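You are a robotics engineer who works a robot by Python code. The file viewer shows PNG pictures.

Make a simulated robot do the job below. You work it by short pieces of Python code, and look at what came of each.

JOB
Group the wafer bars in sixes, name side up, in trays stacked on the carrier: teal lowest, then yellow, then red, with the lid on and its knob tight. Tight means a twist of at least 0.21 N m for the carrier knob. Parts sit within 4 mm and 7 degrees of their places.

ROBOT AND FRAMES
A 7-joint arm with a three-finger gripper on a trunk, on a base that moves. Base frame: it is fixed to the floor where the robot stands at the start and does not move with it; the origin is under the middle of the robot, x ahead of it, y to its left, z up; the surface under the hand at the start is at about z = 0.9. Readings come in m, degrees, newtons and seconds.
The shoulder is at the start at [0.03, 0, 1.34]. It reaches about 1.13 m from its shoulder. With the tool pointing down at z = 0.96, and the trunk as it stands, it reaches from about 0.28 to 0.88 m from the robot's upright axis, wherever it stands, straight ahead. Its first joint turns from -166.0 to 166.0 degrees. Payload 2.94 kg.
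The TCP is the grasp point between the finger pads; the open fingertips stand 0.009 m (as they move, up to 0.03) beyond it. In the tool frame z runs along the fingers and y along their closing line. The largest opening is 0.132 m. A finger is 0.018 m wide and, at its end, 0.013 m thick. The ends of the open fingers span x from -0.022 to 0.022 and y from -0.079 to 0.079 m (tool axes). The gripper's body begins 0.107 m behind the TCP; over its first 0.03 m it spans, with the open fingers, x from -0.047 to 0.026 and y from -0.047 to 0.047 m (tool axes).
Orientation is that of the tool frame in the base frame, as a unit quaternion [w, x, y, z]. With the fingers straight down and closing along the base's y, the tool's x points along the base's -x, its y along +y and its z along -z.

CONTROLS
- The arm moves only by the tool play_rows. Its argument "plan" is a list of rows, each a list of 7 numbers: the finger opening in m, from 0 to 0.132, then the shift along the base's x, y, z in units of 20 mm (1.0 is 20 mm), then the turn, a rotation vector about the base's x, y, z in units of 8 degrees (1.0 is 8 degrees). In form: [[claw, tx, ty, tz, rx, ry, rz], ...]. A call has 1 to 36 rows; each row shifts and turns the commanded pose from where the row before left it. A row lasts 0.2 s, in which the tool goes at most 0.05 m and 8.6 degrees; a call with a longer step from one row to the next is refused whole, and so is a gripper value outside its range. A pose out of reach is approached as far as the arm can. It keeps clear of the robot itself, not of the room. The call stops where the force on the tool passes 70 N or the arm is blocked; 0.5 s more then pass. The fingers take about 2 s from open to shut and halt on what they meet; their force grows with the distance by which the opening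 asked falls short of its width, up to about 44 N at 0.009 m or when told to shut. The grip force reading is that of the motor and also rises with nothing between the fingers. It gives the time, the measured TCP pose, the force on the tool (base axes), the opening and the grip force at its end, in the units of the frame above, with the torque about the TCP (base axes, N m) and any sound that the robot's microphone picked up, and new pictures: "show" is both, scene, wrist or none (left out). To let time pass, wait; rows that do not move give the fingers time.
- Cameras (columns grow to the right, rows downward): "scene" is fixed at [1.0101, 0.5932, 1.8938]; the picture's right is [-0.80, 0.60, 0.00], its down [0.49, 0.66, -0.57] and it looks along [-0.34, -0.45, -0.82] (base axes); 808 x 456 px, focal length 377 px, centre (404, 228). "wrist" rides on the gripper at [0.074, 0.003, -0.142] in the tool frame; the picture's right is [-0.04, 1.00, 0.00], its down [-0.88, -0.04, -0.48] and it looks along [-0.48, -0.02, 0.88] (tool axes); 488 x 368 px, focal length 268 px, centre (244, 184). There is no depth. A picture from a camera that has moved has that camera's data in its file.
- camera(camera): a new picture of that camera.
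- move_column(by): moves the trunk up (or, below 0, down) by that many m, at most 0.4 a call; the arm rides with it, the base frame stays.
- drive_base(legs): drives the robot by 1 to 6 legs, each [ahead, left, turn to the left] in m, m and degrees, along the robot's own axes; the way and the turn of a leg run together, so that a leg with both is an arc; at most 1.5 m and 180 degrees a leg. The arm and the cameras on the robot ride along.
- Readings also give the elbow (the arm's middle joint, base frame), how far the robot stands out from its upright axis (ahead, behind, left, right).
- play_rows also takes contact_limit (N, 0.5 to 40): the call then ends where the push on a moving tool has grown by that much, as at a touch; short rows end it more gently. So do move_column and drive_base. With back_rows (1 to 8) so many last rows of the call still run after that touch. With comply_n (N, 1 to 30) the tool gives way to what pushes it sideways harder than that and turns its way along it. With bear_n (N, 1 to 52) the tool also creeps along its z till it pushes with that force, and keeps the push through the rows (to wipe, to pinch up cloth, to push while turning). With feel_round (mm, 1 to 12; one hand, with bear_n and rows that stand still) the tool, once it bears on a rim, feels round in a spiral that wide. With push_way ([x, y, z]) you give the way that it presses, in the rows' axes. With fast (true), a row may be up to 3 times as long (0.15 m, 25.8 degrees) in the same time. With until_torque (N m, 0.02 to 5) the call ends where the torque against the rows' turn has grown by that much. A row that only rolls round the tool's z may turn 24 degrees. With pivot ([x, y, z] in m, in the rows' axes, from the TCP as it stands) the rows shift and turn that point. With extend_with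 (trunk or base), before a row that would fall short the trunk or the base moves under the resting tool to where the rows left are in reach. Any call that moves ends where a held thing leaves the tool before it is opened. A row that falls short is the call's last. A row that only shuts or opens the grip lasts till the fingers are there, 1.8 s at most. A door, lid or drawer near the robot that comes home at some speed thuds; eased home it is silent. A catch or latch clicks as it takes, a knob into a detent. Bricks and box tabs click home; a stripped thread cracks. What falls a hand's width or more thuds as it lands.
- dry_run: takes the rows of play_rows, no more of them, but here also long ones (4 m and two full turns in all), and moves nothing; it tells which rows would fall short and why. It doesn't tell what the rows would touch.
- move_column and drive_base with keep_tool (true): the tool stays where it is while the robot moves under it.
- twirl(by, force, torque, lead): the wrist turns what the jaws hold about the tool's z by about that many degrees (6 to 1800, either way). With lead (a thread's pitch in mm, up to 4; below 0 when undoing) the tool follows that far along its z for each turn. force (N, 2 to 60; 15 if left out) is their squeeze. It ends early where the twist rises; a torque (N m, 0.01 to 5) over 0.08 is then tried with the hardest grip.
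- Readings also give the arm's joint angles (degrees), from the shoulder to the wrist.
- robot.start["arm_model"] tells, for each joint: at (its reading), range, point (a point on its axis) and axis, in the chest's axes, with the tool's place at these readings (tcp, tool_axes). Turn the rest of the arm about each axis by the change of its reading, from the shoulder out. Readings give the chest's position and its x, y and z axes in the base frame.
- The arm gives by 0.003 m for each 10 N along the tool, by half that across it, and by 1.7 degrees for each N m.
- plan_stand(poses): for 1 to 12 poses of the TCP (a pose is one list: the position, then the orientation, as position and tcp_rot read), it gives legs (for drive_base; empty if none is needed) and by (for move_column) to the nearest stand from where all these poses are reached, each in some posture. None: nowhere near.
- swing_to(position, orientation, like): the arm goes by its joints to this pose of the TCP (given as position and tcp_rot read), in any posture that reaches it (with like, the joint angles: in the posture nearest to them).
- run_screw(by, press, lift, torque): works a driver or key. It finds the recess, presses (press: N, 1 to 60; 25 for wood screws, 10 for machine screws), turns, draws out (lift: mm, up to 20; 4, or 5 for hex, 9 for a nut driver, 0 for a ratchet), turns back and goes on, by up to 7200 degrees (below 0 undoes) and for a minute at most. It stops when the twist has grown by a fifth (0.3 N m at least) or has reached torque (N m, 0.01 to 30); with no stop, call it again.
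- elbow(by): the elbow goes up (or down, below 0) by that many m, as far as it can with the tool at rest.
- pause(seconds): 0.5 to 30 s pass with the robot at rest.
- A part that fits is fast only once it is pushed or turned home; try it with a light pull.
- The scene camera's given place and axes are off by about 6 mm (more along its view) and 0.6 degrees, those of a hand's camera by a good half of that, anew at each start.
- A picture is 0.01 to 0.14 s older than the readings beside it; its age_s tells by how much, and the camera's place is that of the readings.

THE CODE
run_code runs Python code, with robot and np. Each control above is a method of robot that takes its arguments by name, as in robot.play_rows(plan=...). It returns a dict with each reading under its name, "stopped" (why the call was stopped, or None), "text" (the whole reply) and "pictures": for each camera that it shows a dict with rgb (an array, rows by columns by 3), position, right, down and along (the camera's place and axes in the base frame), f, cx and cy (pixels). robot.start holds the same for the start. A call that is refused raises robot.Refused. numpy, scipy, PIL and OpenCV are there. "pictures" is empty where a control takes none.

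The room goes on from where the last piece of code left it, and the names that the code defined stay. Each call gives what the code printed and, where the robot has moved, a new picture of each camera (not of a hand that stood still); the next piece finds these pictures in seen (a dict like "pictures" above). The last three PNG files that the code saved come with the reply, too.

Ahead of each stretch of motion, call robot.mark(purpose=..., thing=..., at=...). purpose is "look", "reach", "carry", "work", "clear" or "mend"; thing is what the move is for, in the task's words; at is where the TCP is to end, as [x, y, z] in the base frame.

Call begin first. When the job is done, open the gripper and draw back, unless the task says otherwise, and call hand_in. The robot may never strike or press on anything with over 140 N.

Request:
begin()

```text
The code runs in /workdir/runs/start0.
time: 0.0
position: [0.3747, -0.3756, 1.2093]
tcp_rot: [-0.001, -0.001, 1.0, 0.001]
ft_force: [0.4, 0.7, -0.5]
torque: [0.01, -0.01, 0.03]
grip_width: 0.1319
grip_force: 0.1
joint angles: [47.6, 7.8, 22.3, 103.5, 0.1, 46.3, -47.6]
elbow: [0.1499, -0.1339, 1.7352]
trunk travel left (down, up): [-0.404, 0.136]
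robot x, y, heading: [0.0018, -0.0007, 0.2]
stands out: [0.441, 0.27, 0.271, 0.464]
chest position: [0.0045, -0.0011, 1.3397]
chest axes: [[1.0, 0.0, -0.003], [0.0, 1.0, 0.0017], [0.003, -0.0017, 1.0]]
at 0 s; pictures: scene, wrist
```

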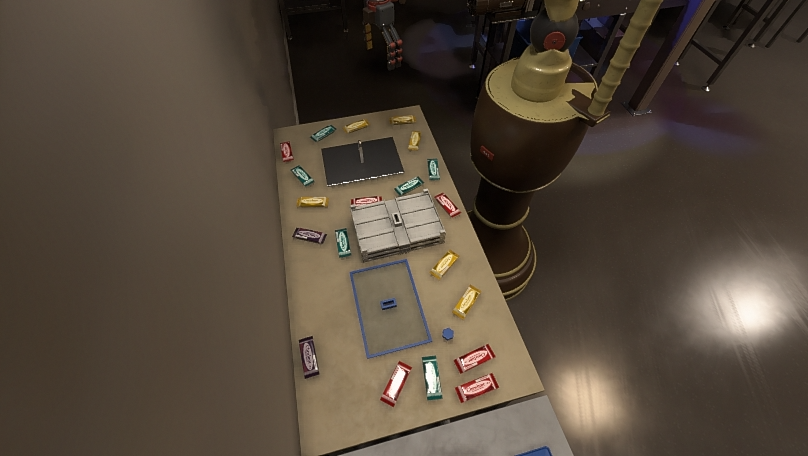

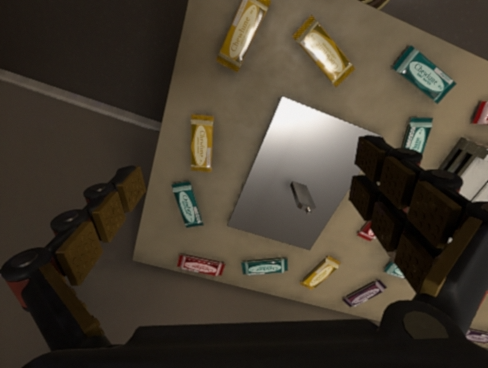

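```python
from PIL import Image
import cv2
print(robot.start.keys())
print(robot.start['text'])
print(robot.start['arm_model'])
P=robot.start['pictures']
for k,p in P.items():
    print(k,{a:b for a,b in p.items() if a!='rgb'})
def crop(p,box,s,name):
    im=Image.fromarray(p['rgb'] if isinstance(p,dict) else p).crop(box)
    im=im.resize((int(im.width*s),int(im.height*s)),Image.LANCZOS); im.save(name)
crop(P['scene'],(265,95,485,275),6,'a.png')
crop(P['scene'],(285,240,525,420),6,'b.png')
crop(P['wrist'],(0,0,488,368),3,'c.png')
```

```text
dict_keys(['stopped', 'text', 'time', 'position', 'tcp_rot', 'ft_force', 'torque', 'grip_width', 'grip_force', 'joint angles', 'elbow', 'trunk travel left (down, up)', 'robot x, y, heading', 'stands out', 'chest position', 'chest axes', 'pictures', 'arm_model'])
time: 0.0
position: [0.3747, -0.3756, 1.2093]
tcp_rot: [-0.001, -0.001, 1.0, 0.001]
ft_force: [0.4, 0.7, -0.5]
torque: [0.01, -0.01, 0.03]
grip_width: 0.1319
grip_force: 0.1
joint angles: [47.6, 7.8, 22.3, 103.5, 0.1, 46.3, -47.6]
elbow: [0.1499, -0.1339, 1.7352]
trunk travel left (down, up): [-0.404, 0.136]
robot x, y, heading: [0.0018, -0.0007, 0.2]
stands out: [0.441, 0.27, 0.271, 0.464]
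chest position: [0.0045, -0.0011, 1.3397]
chest axes: [[1.0, 0.0, -0.003], [0.0, 1.0, 0.0017], [0.003, -0.0017, 1.0]]
{'at': [47.56, 7.75, 22.3, 103.54, 0.07, 46.29, -47.62], 'range': [[-164.0, 164.0], [-84.0, 118.0], [-26.0, 95.0], [2.0, 147.0], [-164.0, 164.0], [-115.0, 115.0], [-172.0, 172.0]], 'point': [[0.0266, 0.002, -0.1769], [0.026, 0.0023, 0.0011], [0.0457, -0.0196, 0.2228], [0.1451, -0.1285, 0.396], [0.2291, -0.2204, 0.3354], [0.3669, -0.3707, 0.1425], [0.3672, -0.3709, 0.0725]], 'axis': [[0.003, -0.0017, -1.0], [0.738, 0.6748, 0.001], [0.738, 0.6748, 0.001], [0.738, 0.6748, 0.001], [0.4907, -0.5357, -0.6872], [0.7386, 0.6741, 0.0019], [0.0049, -0.0025, -1.0]], 'slides': [False, False, False, False, False, False, False], 'tcp': [0.3682, -0.3714, -0.1255], 'tool_axes': [[-1.0, -0.0001, -0.0049], [-0.0001, 1.0, -0.0025], [0.0049, -0.0025, -1.0]]}
scene {'position': array([1.0101, 0.5932, 1.8938]), 'right': array([-0.801 ,  0.5986,  0.    ]), 'down': array([ 0.493 ,  0.6597, -0.5672]), 'along': array([-0.3395, -0.4543, -0.8236]), 'f': 376.9, 'cx': 404.0, 'cy': 228.0, 'age_s': 0.027}
wrist {'position': array([ 0.3019, -0.3722,  1.3516]), 'right': array([0.0449, 0.999 , 0.0012]), 'down': array([ 0.8801, -0.0401,  0.4732]), 'along': array([ 0.4728, -0.0202, -0.881 ]), 'f': 268.3, 'cx': 244.0, 'cy': 184.0, 'age_s': 0.046}
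at 0 s; pictures: a.png, b.png, c.png
```

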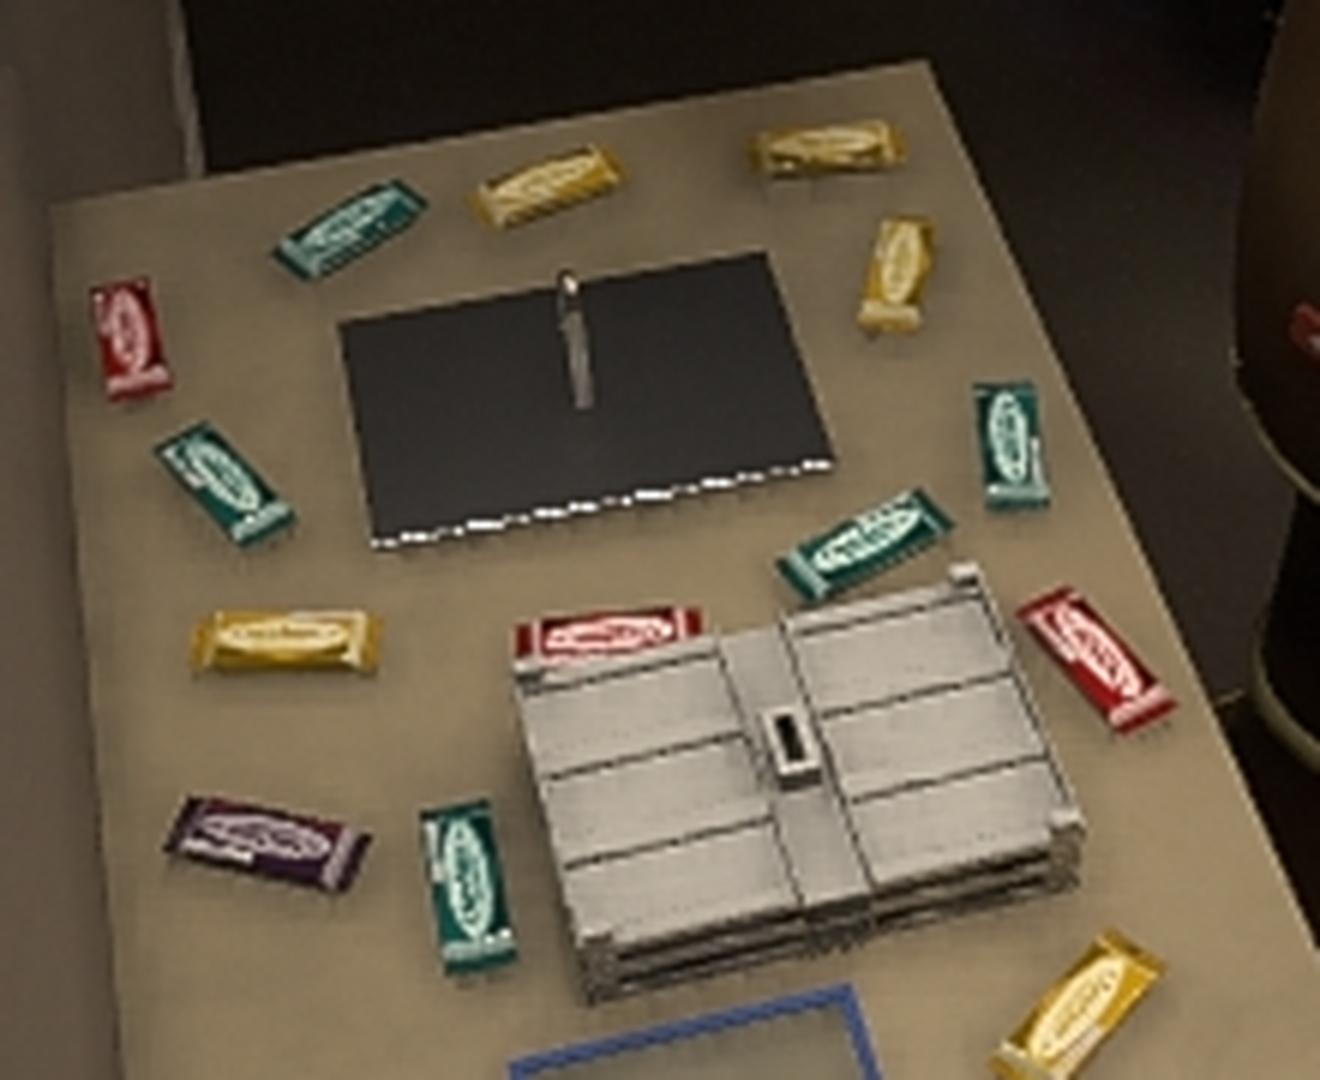

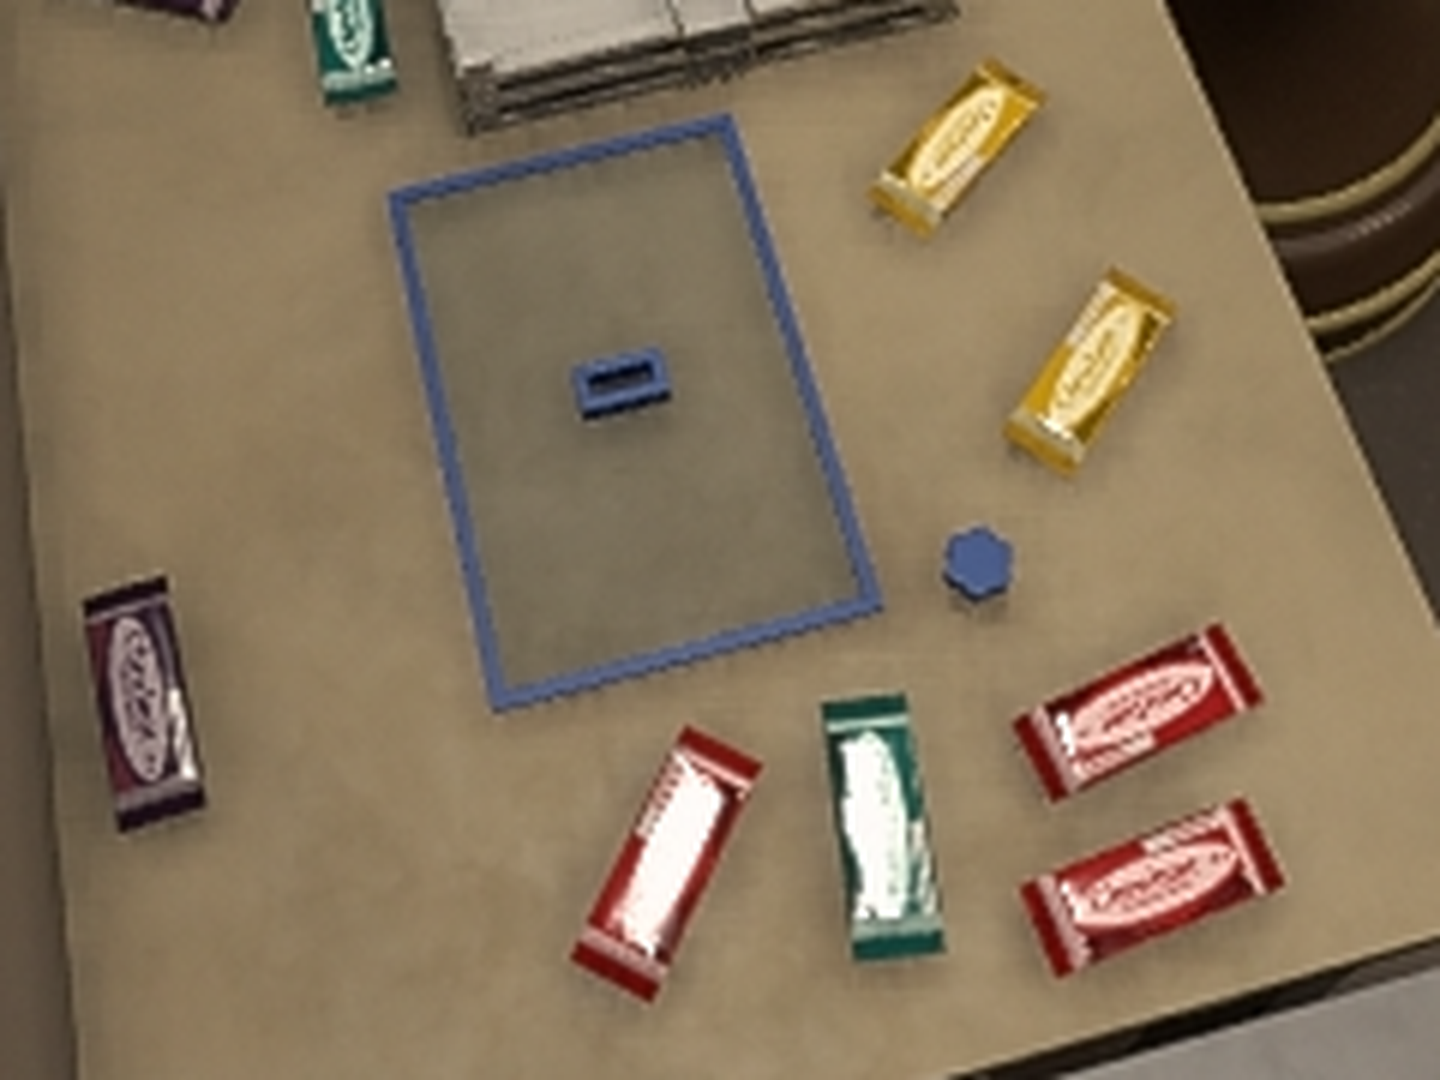

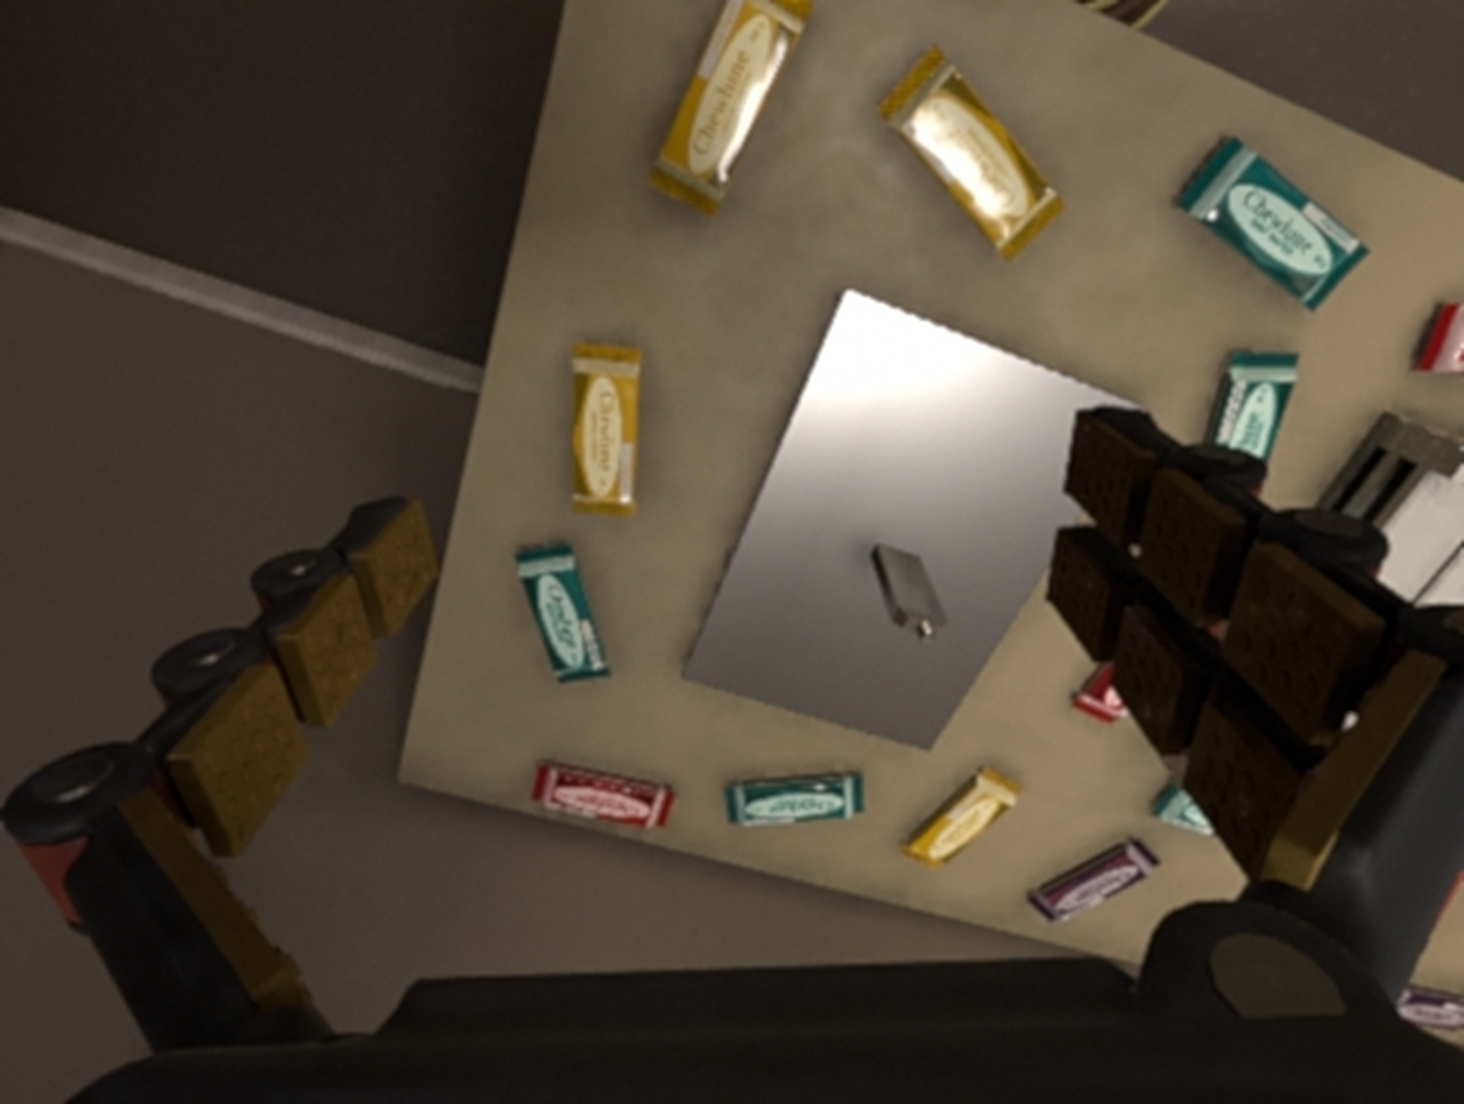

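```python
from scipy.spatial.transform import Rotation as Rot
def ray(p,u,v):
    d=p['along']+p['right']*(u-p['cx'])/p['f']+p['down']*(v-p['cy'])/p['f']; return d/np.linalg.norm(d)
def bp(p,u,v,z):
    d=ray(p,u,v); return p['position']+d*(z-p['position'][2])/d[2]
def proj(p,X):
    d=np.asarray(X,float)-p['position']; w=d@p['along']
    return np.stack([p['cx']+p['f']*(d@p['right'])/w,p['cy']+p['f']*(d@p['down'])/w],-1)
def tri(obs):
    A=np.zeros((3,3));b=np.zeros(3)
    for p,u,v in obs:
        d=ray(p,u,v);M=np.eye(3)-np.outer(d,d);A+=M;b+=M@p['position']
    X=np.linalg.solve(A,b); return X,[np.round(proj(p,X)-[u,v],1) for p,u,v in obs]
def avg(cam,n=8):
    ps=[robot.camera(camera=cam)['pictures'][cam] for _ in range(n)]
    p=dict(ps[-1]); p['rgb']=np.mean([q['rgb'].astype(float) for q in ps],0).round().astype(np.uint8); return p
def ortho(p,x0,x1,y0,y1,z,s,name=None,grid=0.05):
    # picture: up = +x, right = -y ; s px per m
    H=int(round((x1-x0)*s));W=int(round((y1-y0)*s))
    xs=x1-(np.arange(H)+.5)/s; ys=y1-(np.arange(W)+.5)/s
    X=np.stack([np.repeat(xs[:,None],W,1),np.repeat(ys[None],H,0),np.full((H,W),z)],-1)
    uv=(proj(p,X)-0.5).astype(np.float32)
    im=cv2.remap(p['rgb'],uv[...,0],uv[...,1],cv2.INTER_CUBIC)
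    raw=im.copy()
    if grid:
        ov=im.copy()
        for x in np.arange(np.ceil(x0/grid)*grid,x1,grid):
            r=int((x1-x)*s);cv2.line(ov,(0,r),(W,r),(0,255,255),1);cv2.putText(im,'%.3f'%x,(2,r-2),0,0.4,(255,255,255),1);cv2.putText(ov,'%.3f'%x,(2,r-2),0,0.4,(255,255,255),1)
        for y in np.arange(np.ceil(y0/grid)*grid,y1,grid):
            c=int((y1-y)*s);cv2.line(ov,(c,0),(c,H),(0,255,255),1);cv2.putText(im,'%.3f'%y,(c+2,12),0,0.4,(255,255,255),1);cv2.putText(ov,'%.3f'%y,(c+2,12),0,0.4,(255,255,255),1)
        im=cv2.addWeighted(im,.75,ov,.25,0)
    if name: Image.fromarray(im).save(name)
    return raw
S0=avg('scene',12); W0=avg('wrist',12)
ortho(S0,0.15,0.95,-0.7,0.6,0.9,1300,'a.png');ortho(W0,0.15,0.95,-0.7,0.1,0.9,1300,'b.png')
# plate corners
for (su,sv),(wu,wv) in [((768,252),(847,290)),((338,324),(683,677)),((372,545),(930,749)),((569,282),(926,630))]:
    print(tri([(S0,265+su/6,95+sv/6),(W0,wu/3,wv/3)]))
print(tri([(S0,265+50/6,95+205/6),(W0,399/3,778/3)]))
print(robot.camera(camera='scene')['text'])
```

```text
(array([ 0.38468081, -0.31388733,  0.90683753]), [array([-0.,  0.]), array([ 0., -0.])])
(array([ 0.63599205, -0.42029216,  0.9070275 ]), [array([0., 0.]), array([-0.,  0.])])
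(array([ 0.70945559, -0.24823691,  0.90798425]), [array([0.6, 0.3]), array([-0.6,  0.7])])
(array([ 0.54582884, -0.28010443,  0.99478772]), [array([0.2, 0.1]), array([-0.4,  0.4])])
(array([ 0.72775494, -0.64193911,  0.89623235]), [array([-0.2, -0.1]), array([ 0.3, -0.3])])
taken
at 0 s; pictures: a.png, b.png
```

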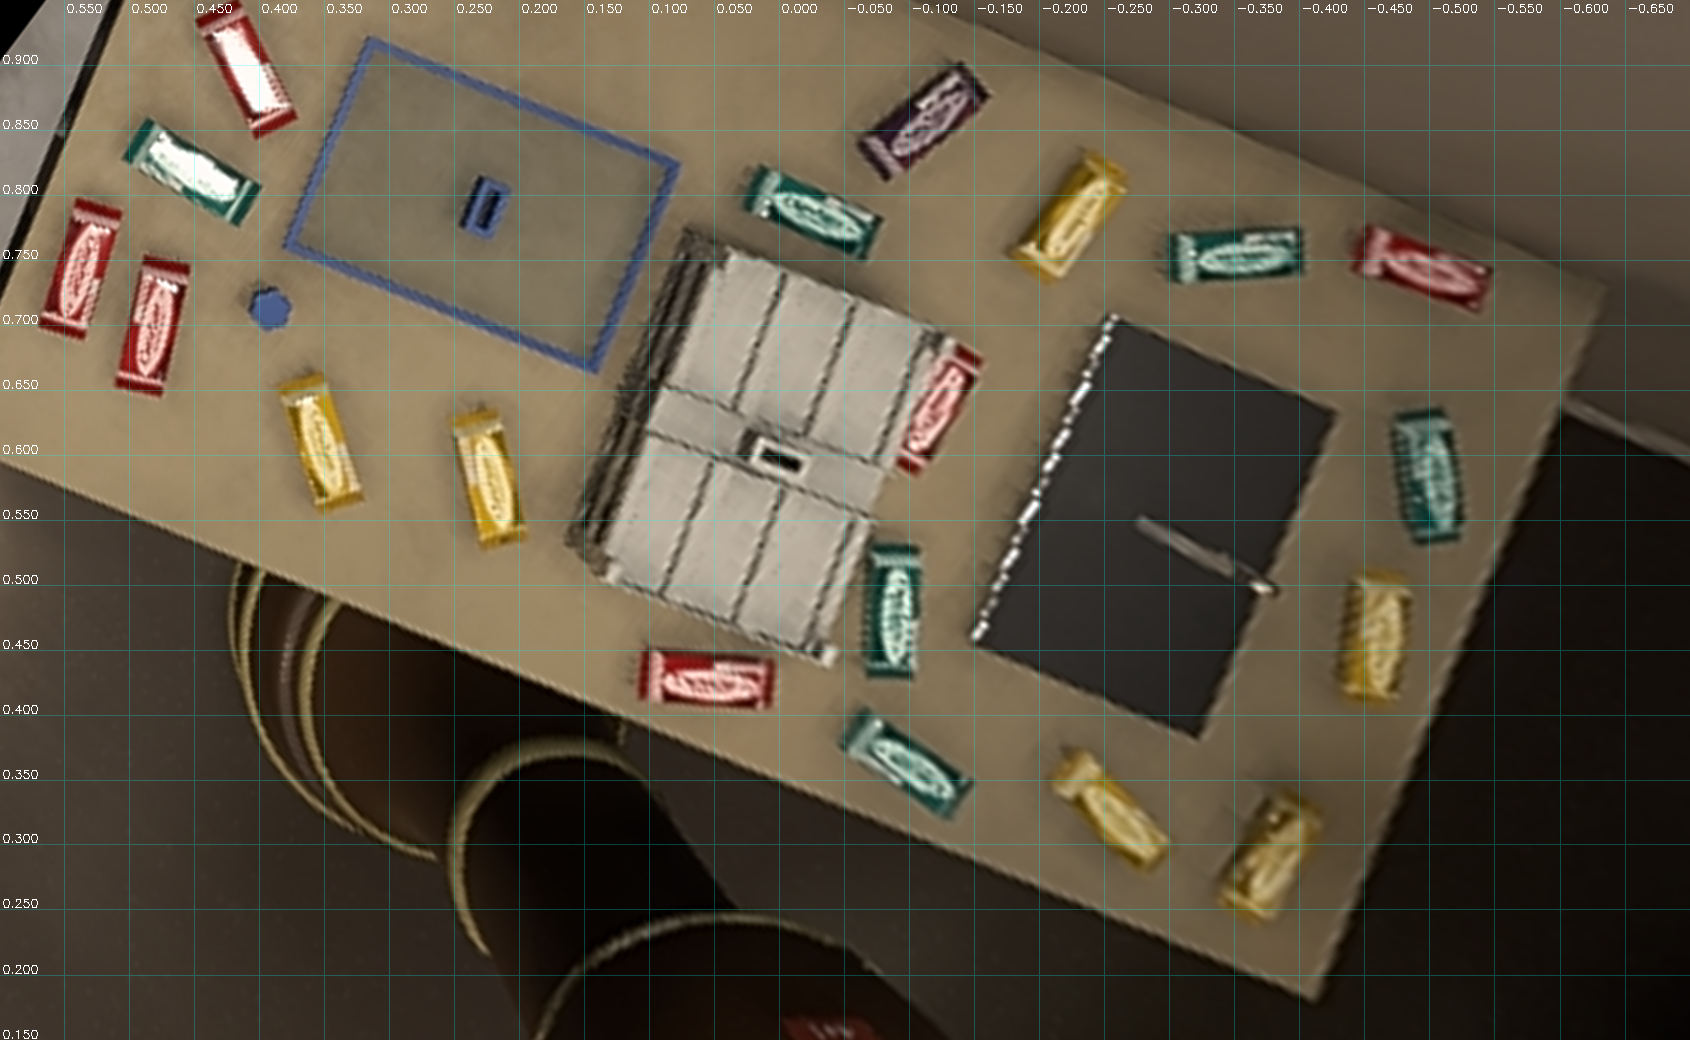

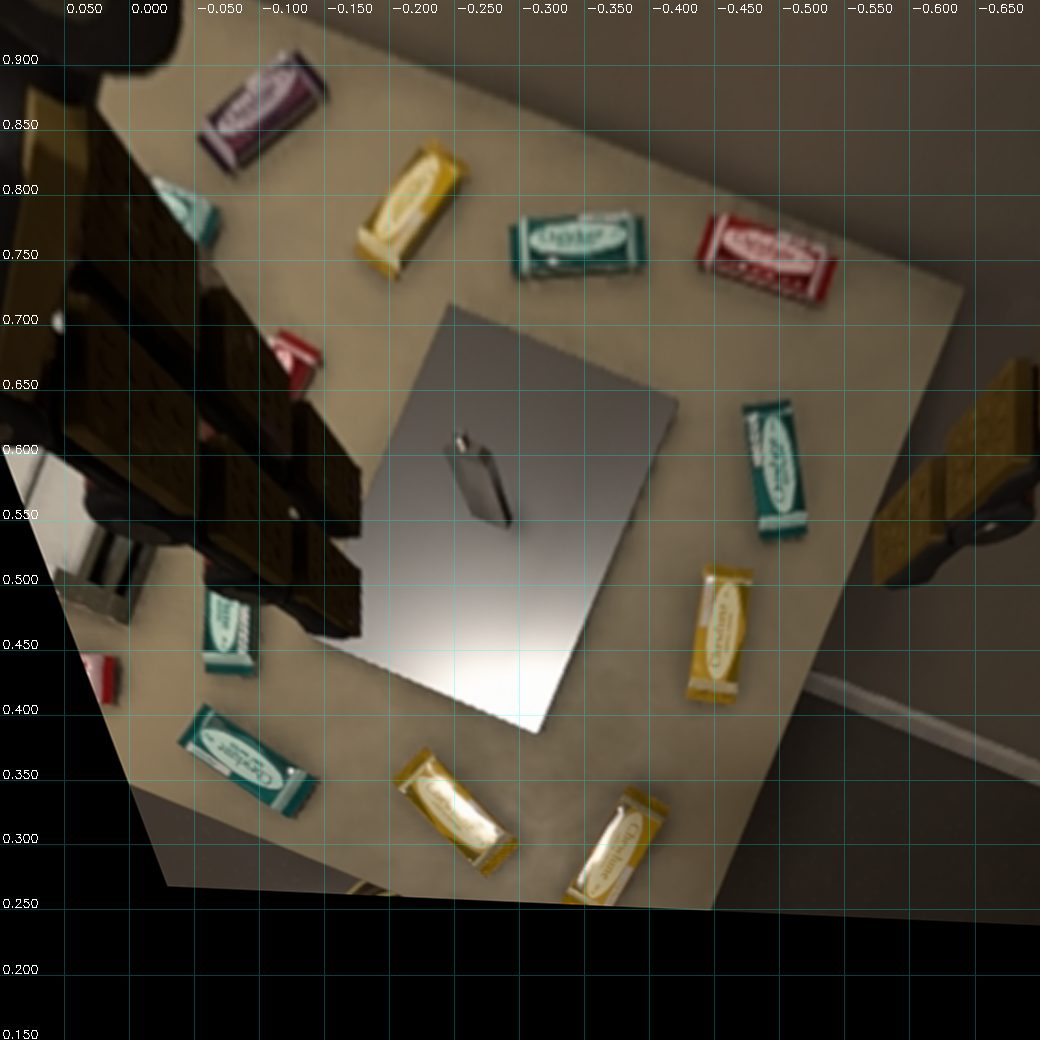

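```python
R0=np.diag([-1.,1,-1])
def Ryaw(a): return Rot.from_euler('z',a,degrees=True).as_matrix()@R0
def q2R(q): return Rot.from_quat([q[1],q[2],q[3],q[0]]).as_matrix()
def R2q(R):
    q=Rot.from_matrix(R).as_quat(); return [q[3],q[0],q[1],q[2]]
def yawof(R): return np.degrees(np.arctan2(-R[0,1],R[1,1]))
class St: pass
st=St(); st.r=robot.start; st.p=np.array(robot.start['position']); st.R=q2R(robot.start['tcp_rot']); st.g=0.132; st.yaw=yawof(st.R)
LOG=[]
def dense(pts,rad):
    pts=[np.array(p,float) for p in pts]; out=[pts[0]]
    for i in range(1,len(pts)-1):
        a,b,c=pts[i-1],pts[i],pts[i+1]; la=np.linalg.norm(b-a); lc=np.linalg.norm(c-b)
        if la<1e-6 or lc<1e-6: continue
        r=rad[i-1] if hasattr(rad,'__len__') else rad
        ra=min(r,la*(0.999 if i==1 else .5)); rc=min(max(r,ra)*1.5,lc*.5) if i<len(pts)-2 else min(r,lc*.999)
        s=b+(a-b)/la*ra; e=b+(c-b)/lc*rc
        for t in np.linspace(0,1,30): out.append((1-t)**2*s+2*t*(1-t)*b+t*t*e)
    out.append(pts[-1]); out=np.array(out)
    s=np.r_[0,np.cumsum(np.linalg.norm(np.diff(out,axis=0),axis=1))]
    return out,s
def prof(n,ramp=2.5):
    t=(np.arange(n)+.5); w=np.minimum(1,np.minimum(t,n-t)/ramp); return np.cumsum(w)/w.sum()
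def mkrows(wps,yaw=None,g=None,rad=0.05,step=0.045,rot_span=(0,1),g_at=0.0,tilt=None):
    if yaw is None: yaw=st.yaw
    if g is None: g=st.g
    D,s=dense([st.p]+list(wps),rad); L=max(s[-1],1e-9)
    T0=Rot.from_matrix(Ryaw(st.yaw).T@st.R).as_rotvec(); T1=np.zeros(3) if tilt is None else np.radians(tilt)
    for n in range(1,200):
        f=prof(n); ps=np.stack([np.interp(f*L,s,D[:,k]) for k in range(3)],1)
        tt=np.arange(n+1)/n; ff=np.r_[0,f]
        t0,t1=np.interp(rot_span,ff,tt); x=np.clip((tt-t0)/(t1-t0),0,1)
        xx=np.linspace(0,1,101); ww=np.minimum(1,np.minimum(xx,1-xx)/.12+.2); cw=np.r_[0,np.cumsum((ww[1:]+ww[:-1])/2)]; fr=np.interp(x,xx,cw/cw[-1])[1:]
        Rs=[Ryaw(st.yaw+(yaw-st.yaw)*a)@Rot.from_rotvec(T0+(T1-T0)*a).as_matrix() for a in fr]
        dp=np.diff(np.vstack([st.p,ps]),axis=0)
        dr=np.array([np.degrees(Rot.from_matrix(b@a.T).as_rotvec()) for a,b in zip([st.R]+Rs[:-1],Rs)])
        if np.linalg.norm(dp,axis=1).max()<=step and np.linalg.norm(dr,axis=1).max()<=8.5: break
    gs=[g if fi>g_at else st.g for fi in f]
    rows=[[float(gi),*map(float,a/0.02),*map(float,b/8)] for gi,a,b in zip(gs,dp,dr)]
    return rows,ps[-1],Rs[-1],yaw,g
def rep(r):
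    R=q2R(r['tcp_rot'])
    print('t',r['time'],'p',r['position'],'err',np.round((np.array(r['position'])-st.p)*1000,1),'yaw %.2f'%yawof(R),'zax',np.round(R[:2,2],4),'F',r['ft_force'],'T',r['torque'],'g',r['grip_width'],r['grip_force'],'STOP' if r['stopped'] else '',r['stopped'] or '',{k:v for k,v in r.items() if k not in robot.start})
def play(rows,**kw):
    r=robot.play_rows(plan=rows,**kw); st.r=r; LOG.append(r); return r
def go(wps,yaw=None,g=None,dry=False,extra=(),opts={},**kw):
    rows,p,R,yaw,g=mkrows(wps,yaw,g,**kw)
    for e in extra: rows.append([e,0,0,0,0,0,0]); g=e
    if dry:
        print(len(rows),robot.dry_run(plan=rows[:36])['text']); return
    for i in range(0,len(rows),36):
        r=play(rows[i:i+36],**opts)
        if r['stopped']: break
    st.p,st.R,st.yaw,st.g=p,R,yaw,g
    rep(r)
    if r['stopped']: sync()
    return r
def sync():
    st.p=np.array(st.r['position']); st.R=q2R(st.r['tcp_rot']); y=yawof(st.R); st.yaw=y+360*round((st.yaw-y)/360)
V={}
def snap(name,n=6):
    p=avg('wrist',n); p['tp']=np.array(st.r['position']); p['tR']=q2R(st.r['tcp_rot']); p['g']=st.r['grip_width']; V[name]=p; return p
W0['tp']=st.p.copy();W0['tR']=st.R.copy();W0['g']=.132;V['w0']=W0
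crop(S0,(340,180,460,270),12,'a.png')
crop(W0,(270,165,340,225),16,'b.png')
for z in (.95,.96,.97): print(bp(S0,265+790/6,95+738/6,z))
go([[0.47,-0.25,1.15]],yaw=22,g=0.06,dry=True)
```

```text
[0.61673427 0.02888136 0.95      ]
[0.62090217 0.03486057 0.96      ]
[0.62507006 0.04083979 0.97      ]
7 every row is in reach
at 0 s; pictures: scene, wrist, a.png, b.png
```

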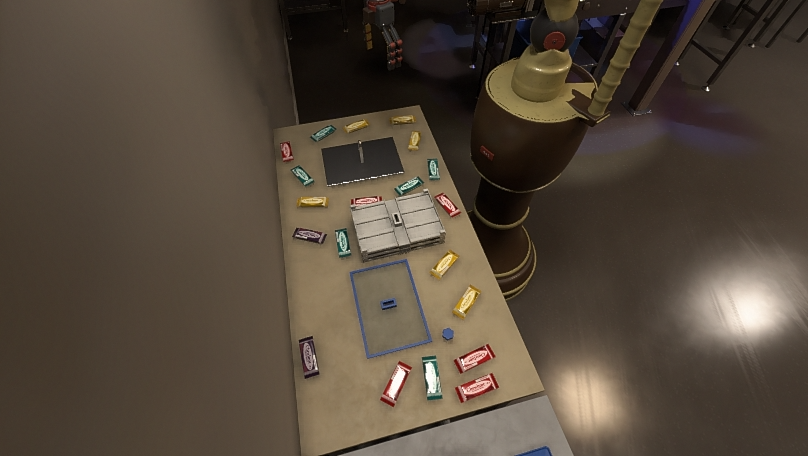

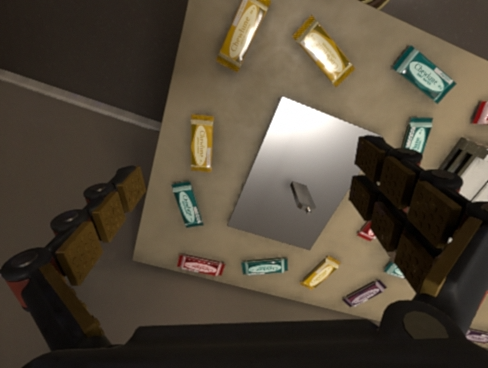

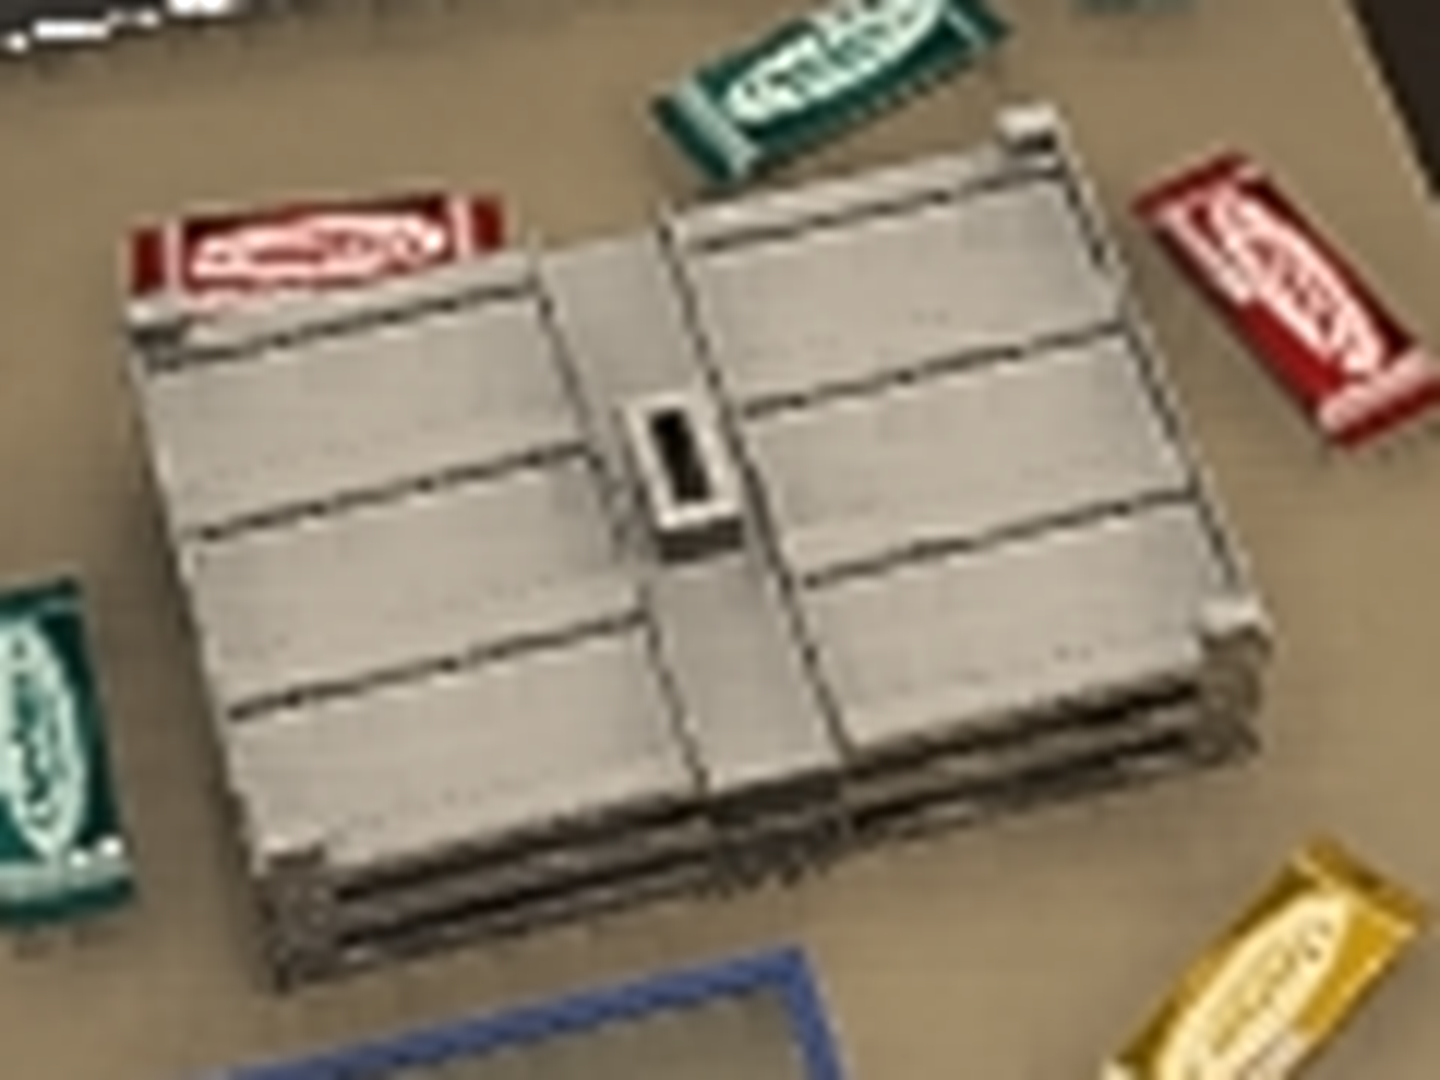

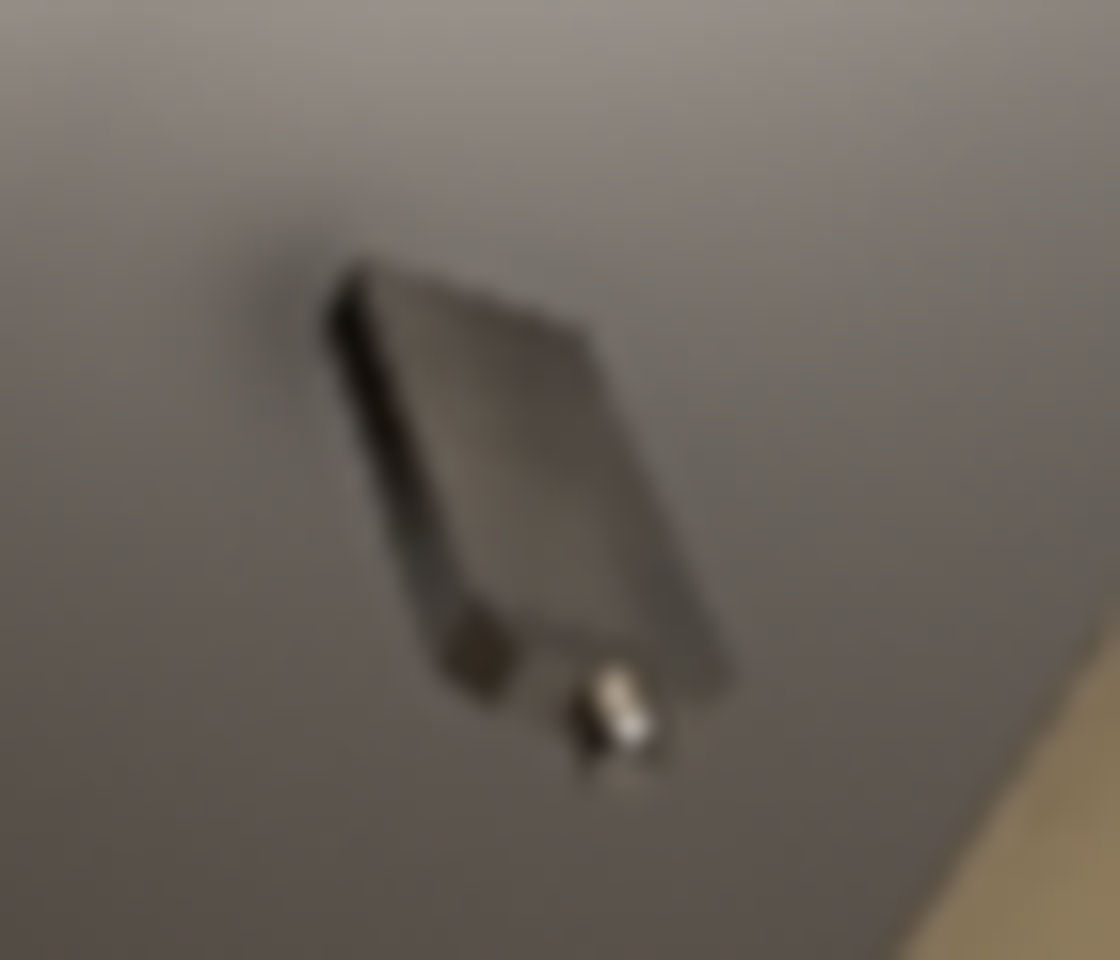

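```python
robot.mark(purpose='reach',thing='top tray',at=[0.622,0.036,0.975])
go([[0.546,-0.275,1.08]],yaw=67,g=0.052)
p=snap('w1'); crop(p,(0,0,488,368),3,'a.png'); print(st.r['text'])
```

```text
t 3.1 p [0.5457, -0.2749, 1.0839] err [-0.3  0.1  3.9] yaw 66.84 zax [0.0017 0.0011] F [-0.9, -0.6, -0.4] T [-0.04, -0.01, 0.0] g 0.0524 0.0   {"joints allow a turn about the tool's z of": [260.0, -70.0]}
time: 3.1
position: [0.5457, -0.2749, 1.0839]
tcp_rot: [0.001, -0.551, 0.835, 0.0]
ft_force: [-0.9, -0.6, -0.4]
torque: [-0.04, -0.01, 0.0]
grip_width: 0.0524
grip_force: 0.0
joint angles: [28.2, 24.5, 25.9, 91.6, 0.1, 37.7, -95.0]
elbow: [0.2882, -0.1388, 1.6508]
joints allow a turn about the tool's z of: [260.0, -70.0]
trunk travel left (down, up): [-0.404, 0.136]
robot x, y, heading: [0.0018, -0.0007, 0.2]
stands out: [0.611, 0.27, 0.272, 0.365]
chest position: [0.0047, -0.0013, 1.3394]
chest axes: [[1.0, 0.0, -0.0044], [0.0, 1.0, 0.0012], [0.0044, -0.0012, 1.0]]
at 3 s; pictures: scene, wrist, a.png
```

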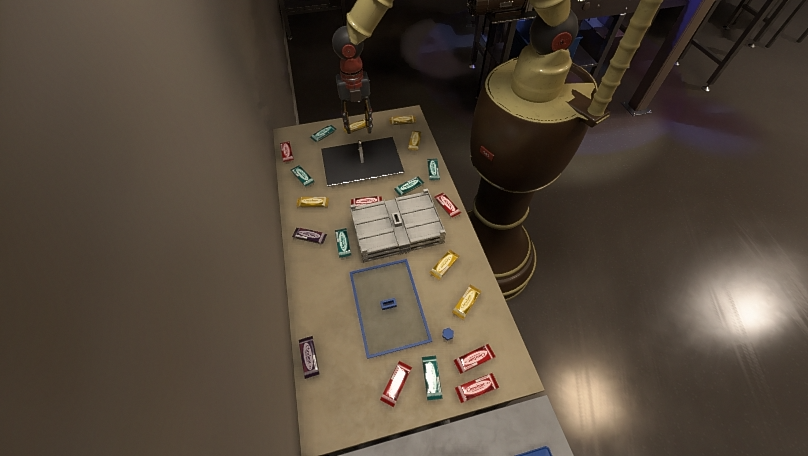

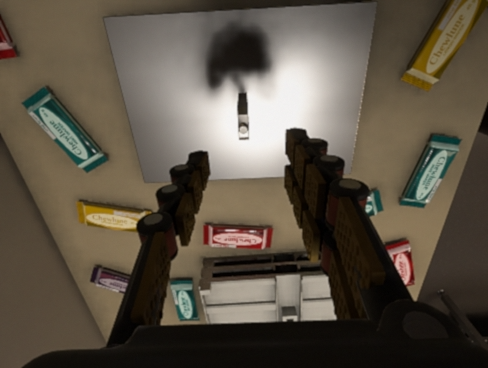

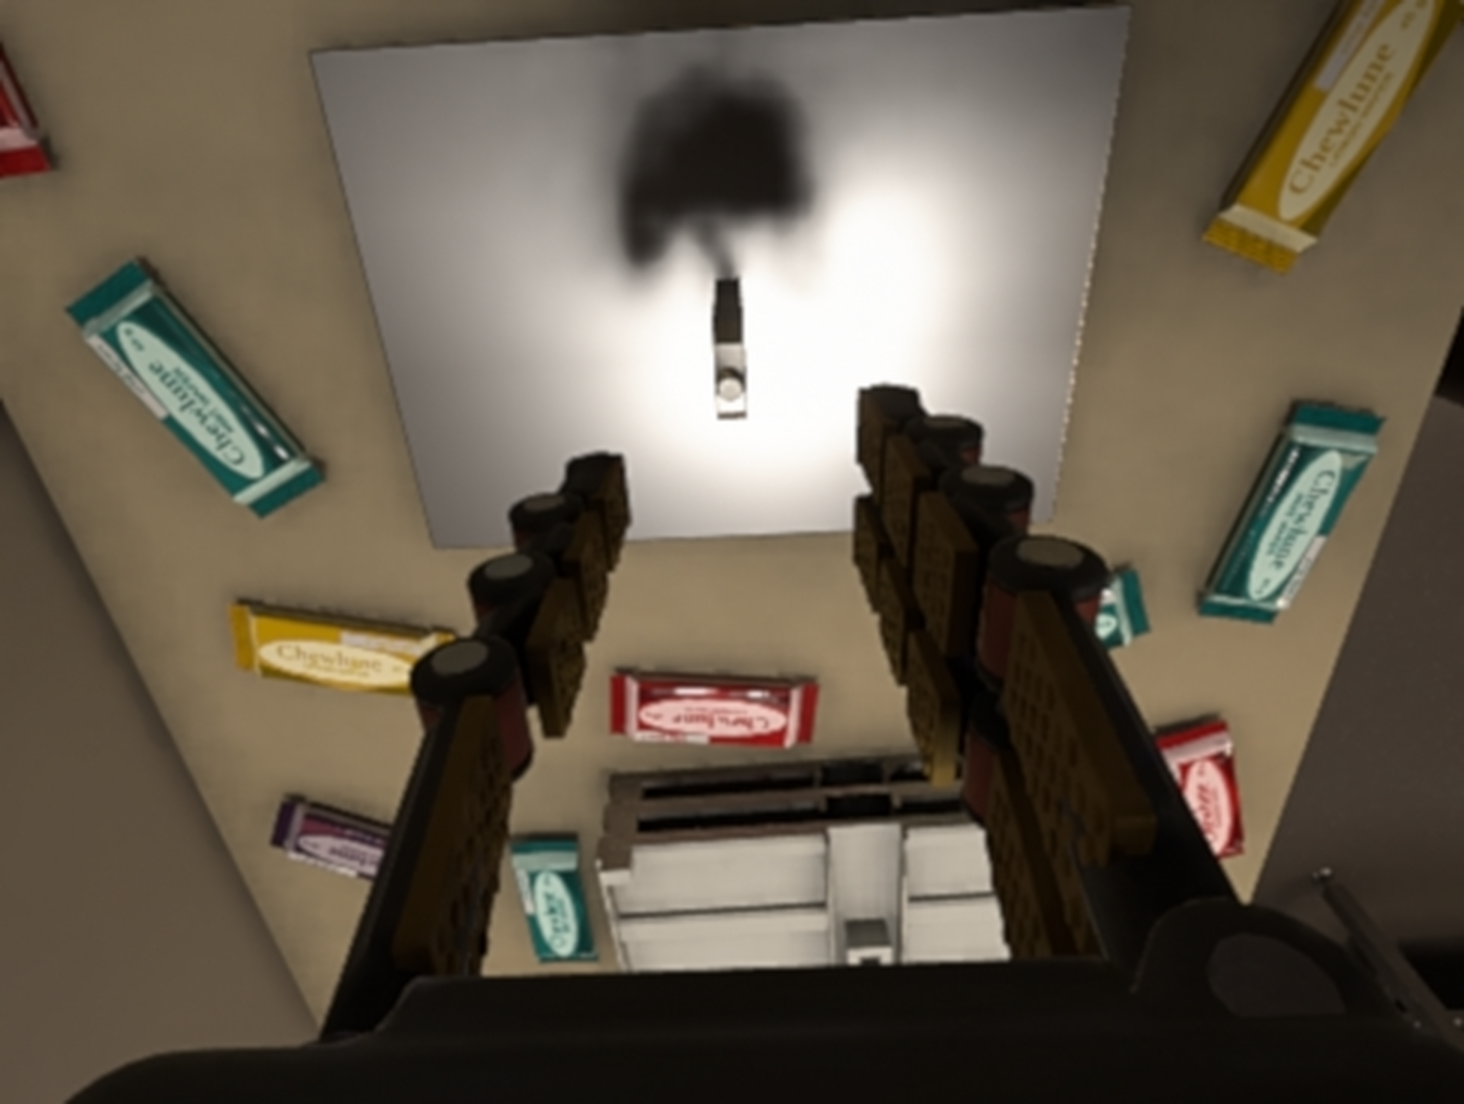

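```python
sync()
S1=avg('scene',6); S1['tp']=st.p.copy(); S1['tR']=st.R.copy()
go([[0.622,0.036,1.05]],yaw=67,g=0.045)
p=snap('w2'); crop(p,(0,0,488,368),3,'a.png'); crop(V['w1'],(213,85,273,145),16,'b.png'); crop(p,(204,95,284,175),12,'c.png')
```

```text
t 6.0 p [0.6229, 0.0364, 1.0477] err [ 0.9  0.4 -2.3] yaw 66.84 zax [0.0017 0.0011] F [0.4, 0.2, 1.1] T [-0.02, -0.02, 0.02] g 0.0451 0.1   {"joints allow a turn about the tool's z of": [230.0, -100.0]}
at 6 s; pictures: scene, wrist, a.png, b.png, c.png
```

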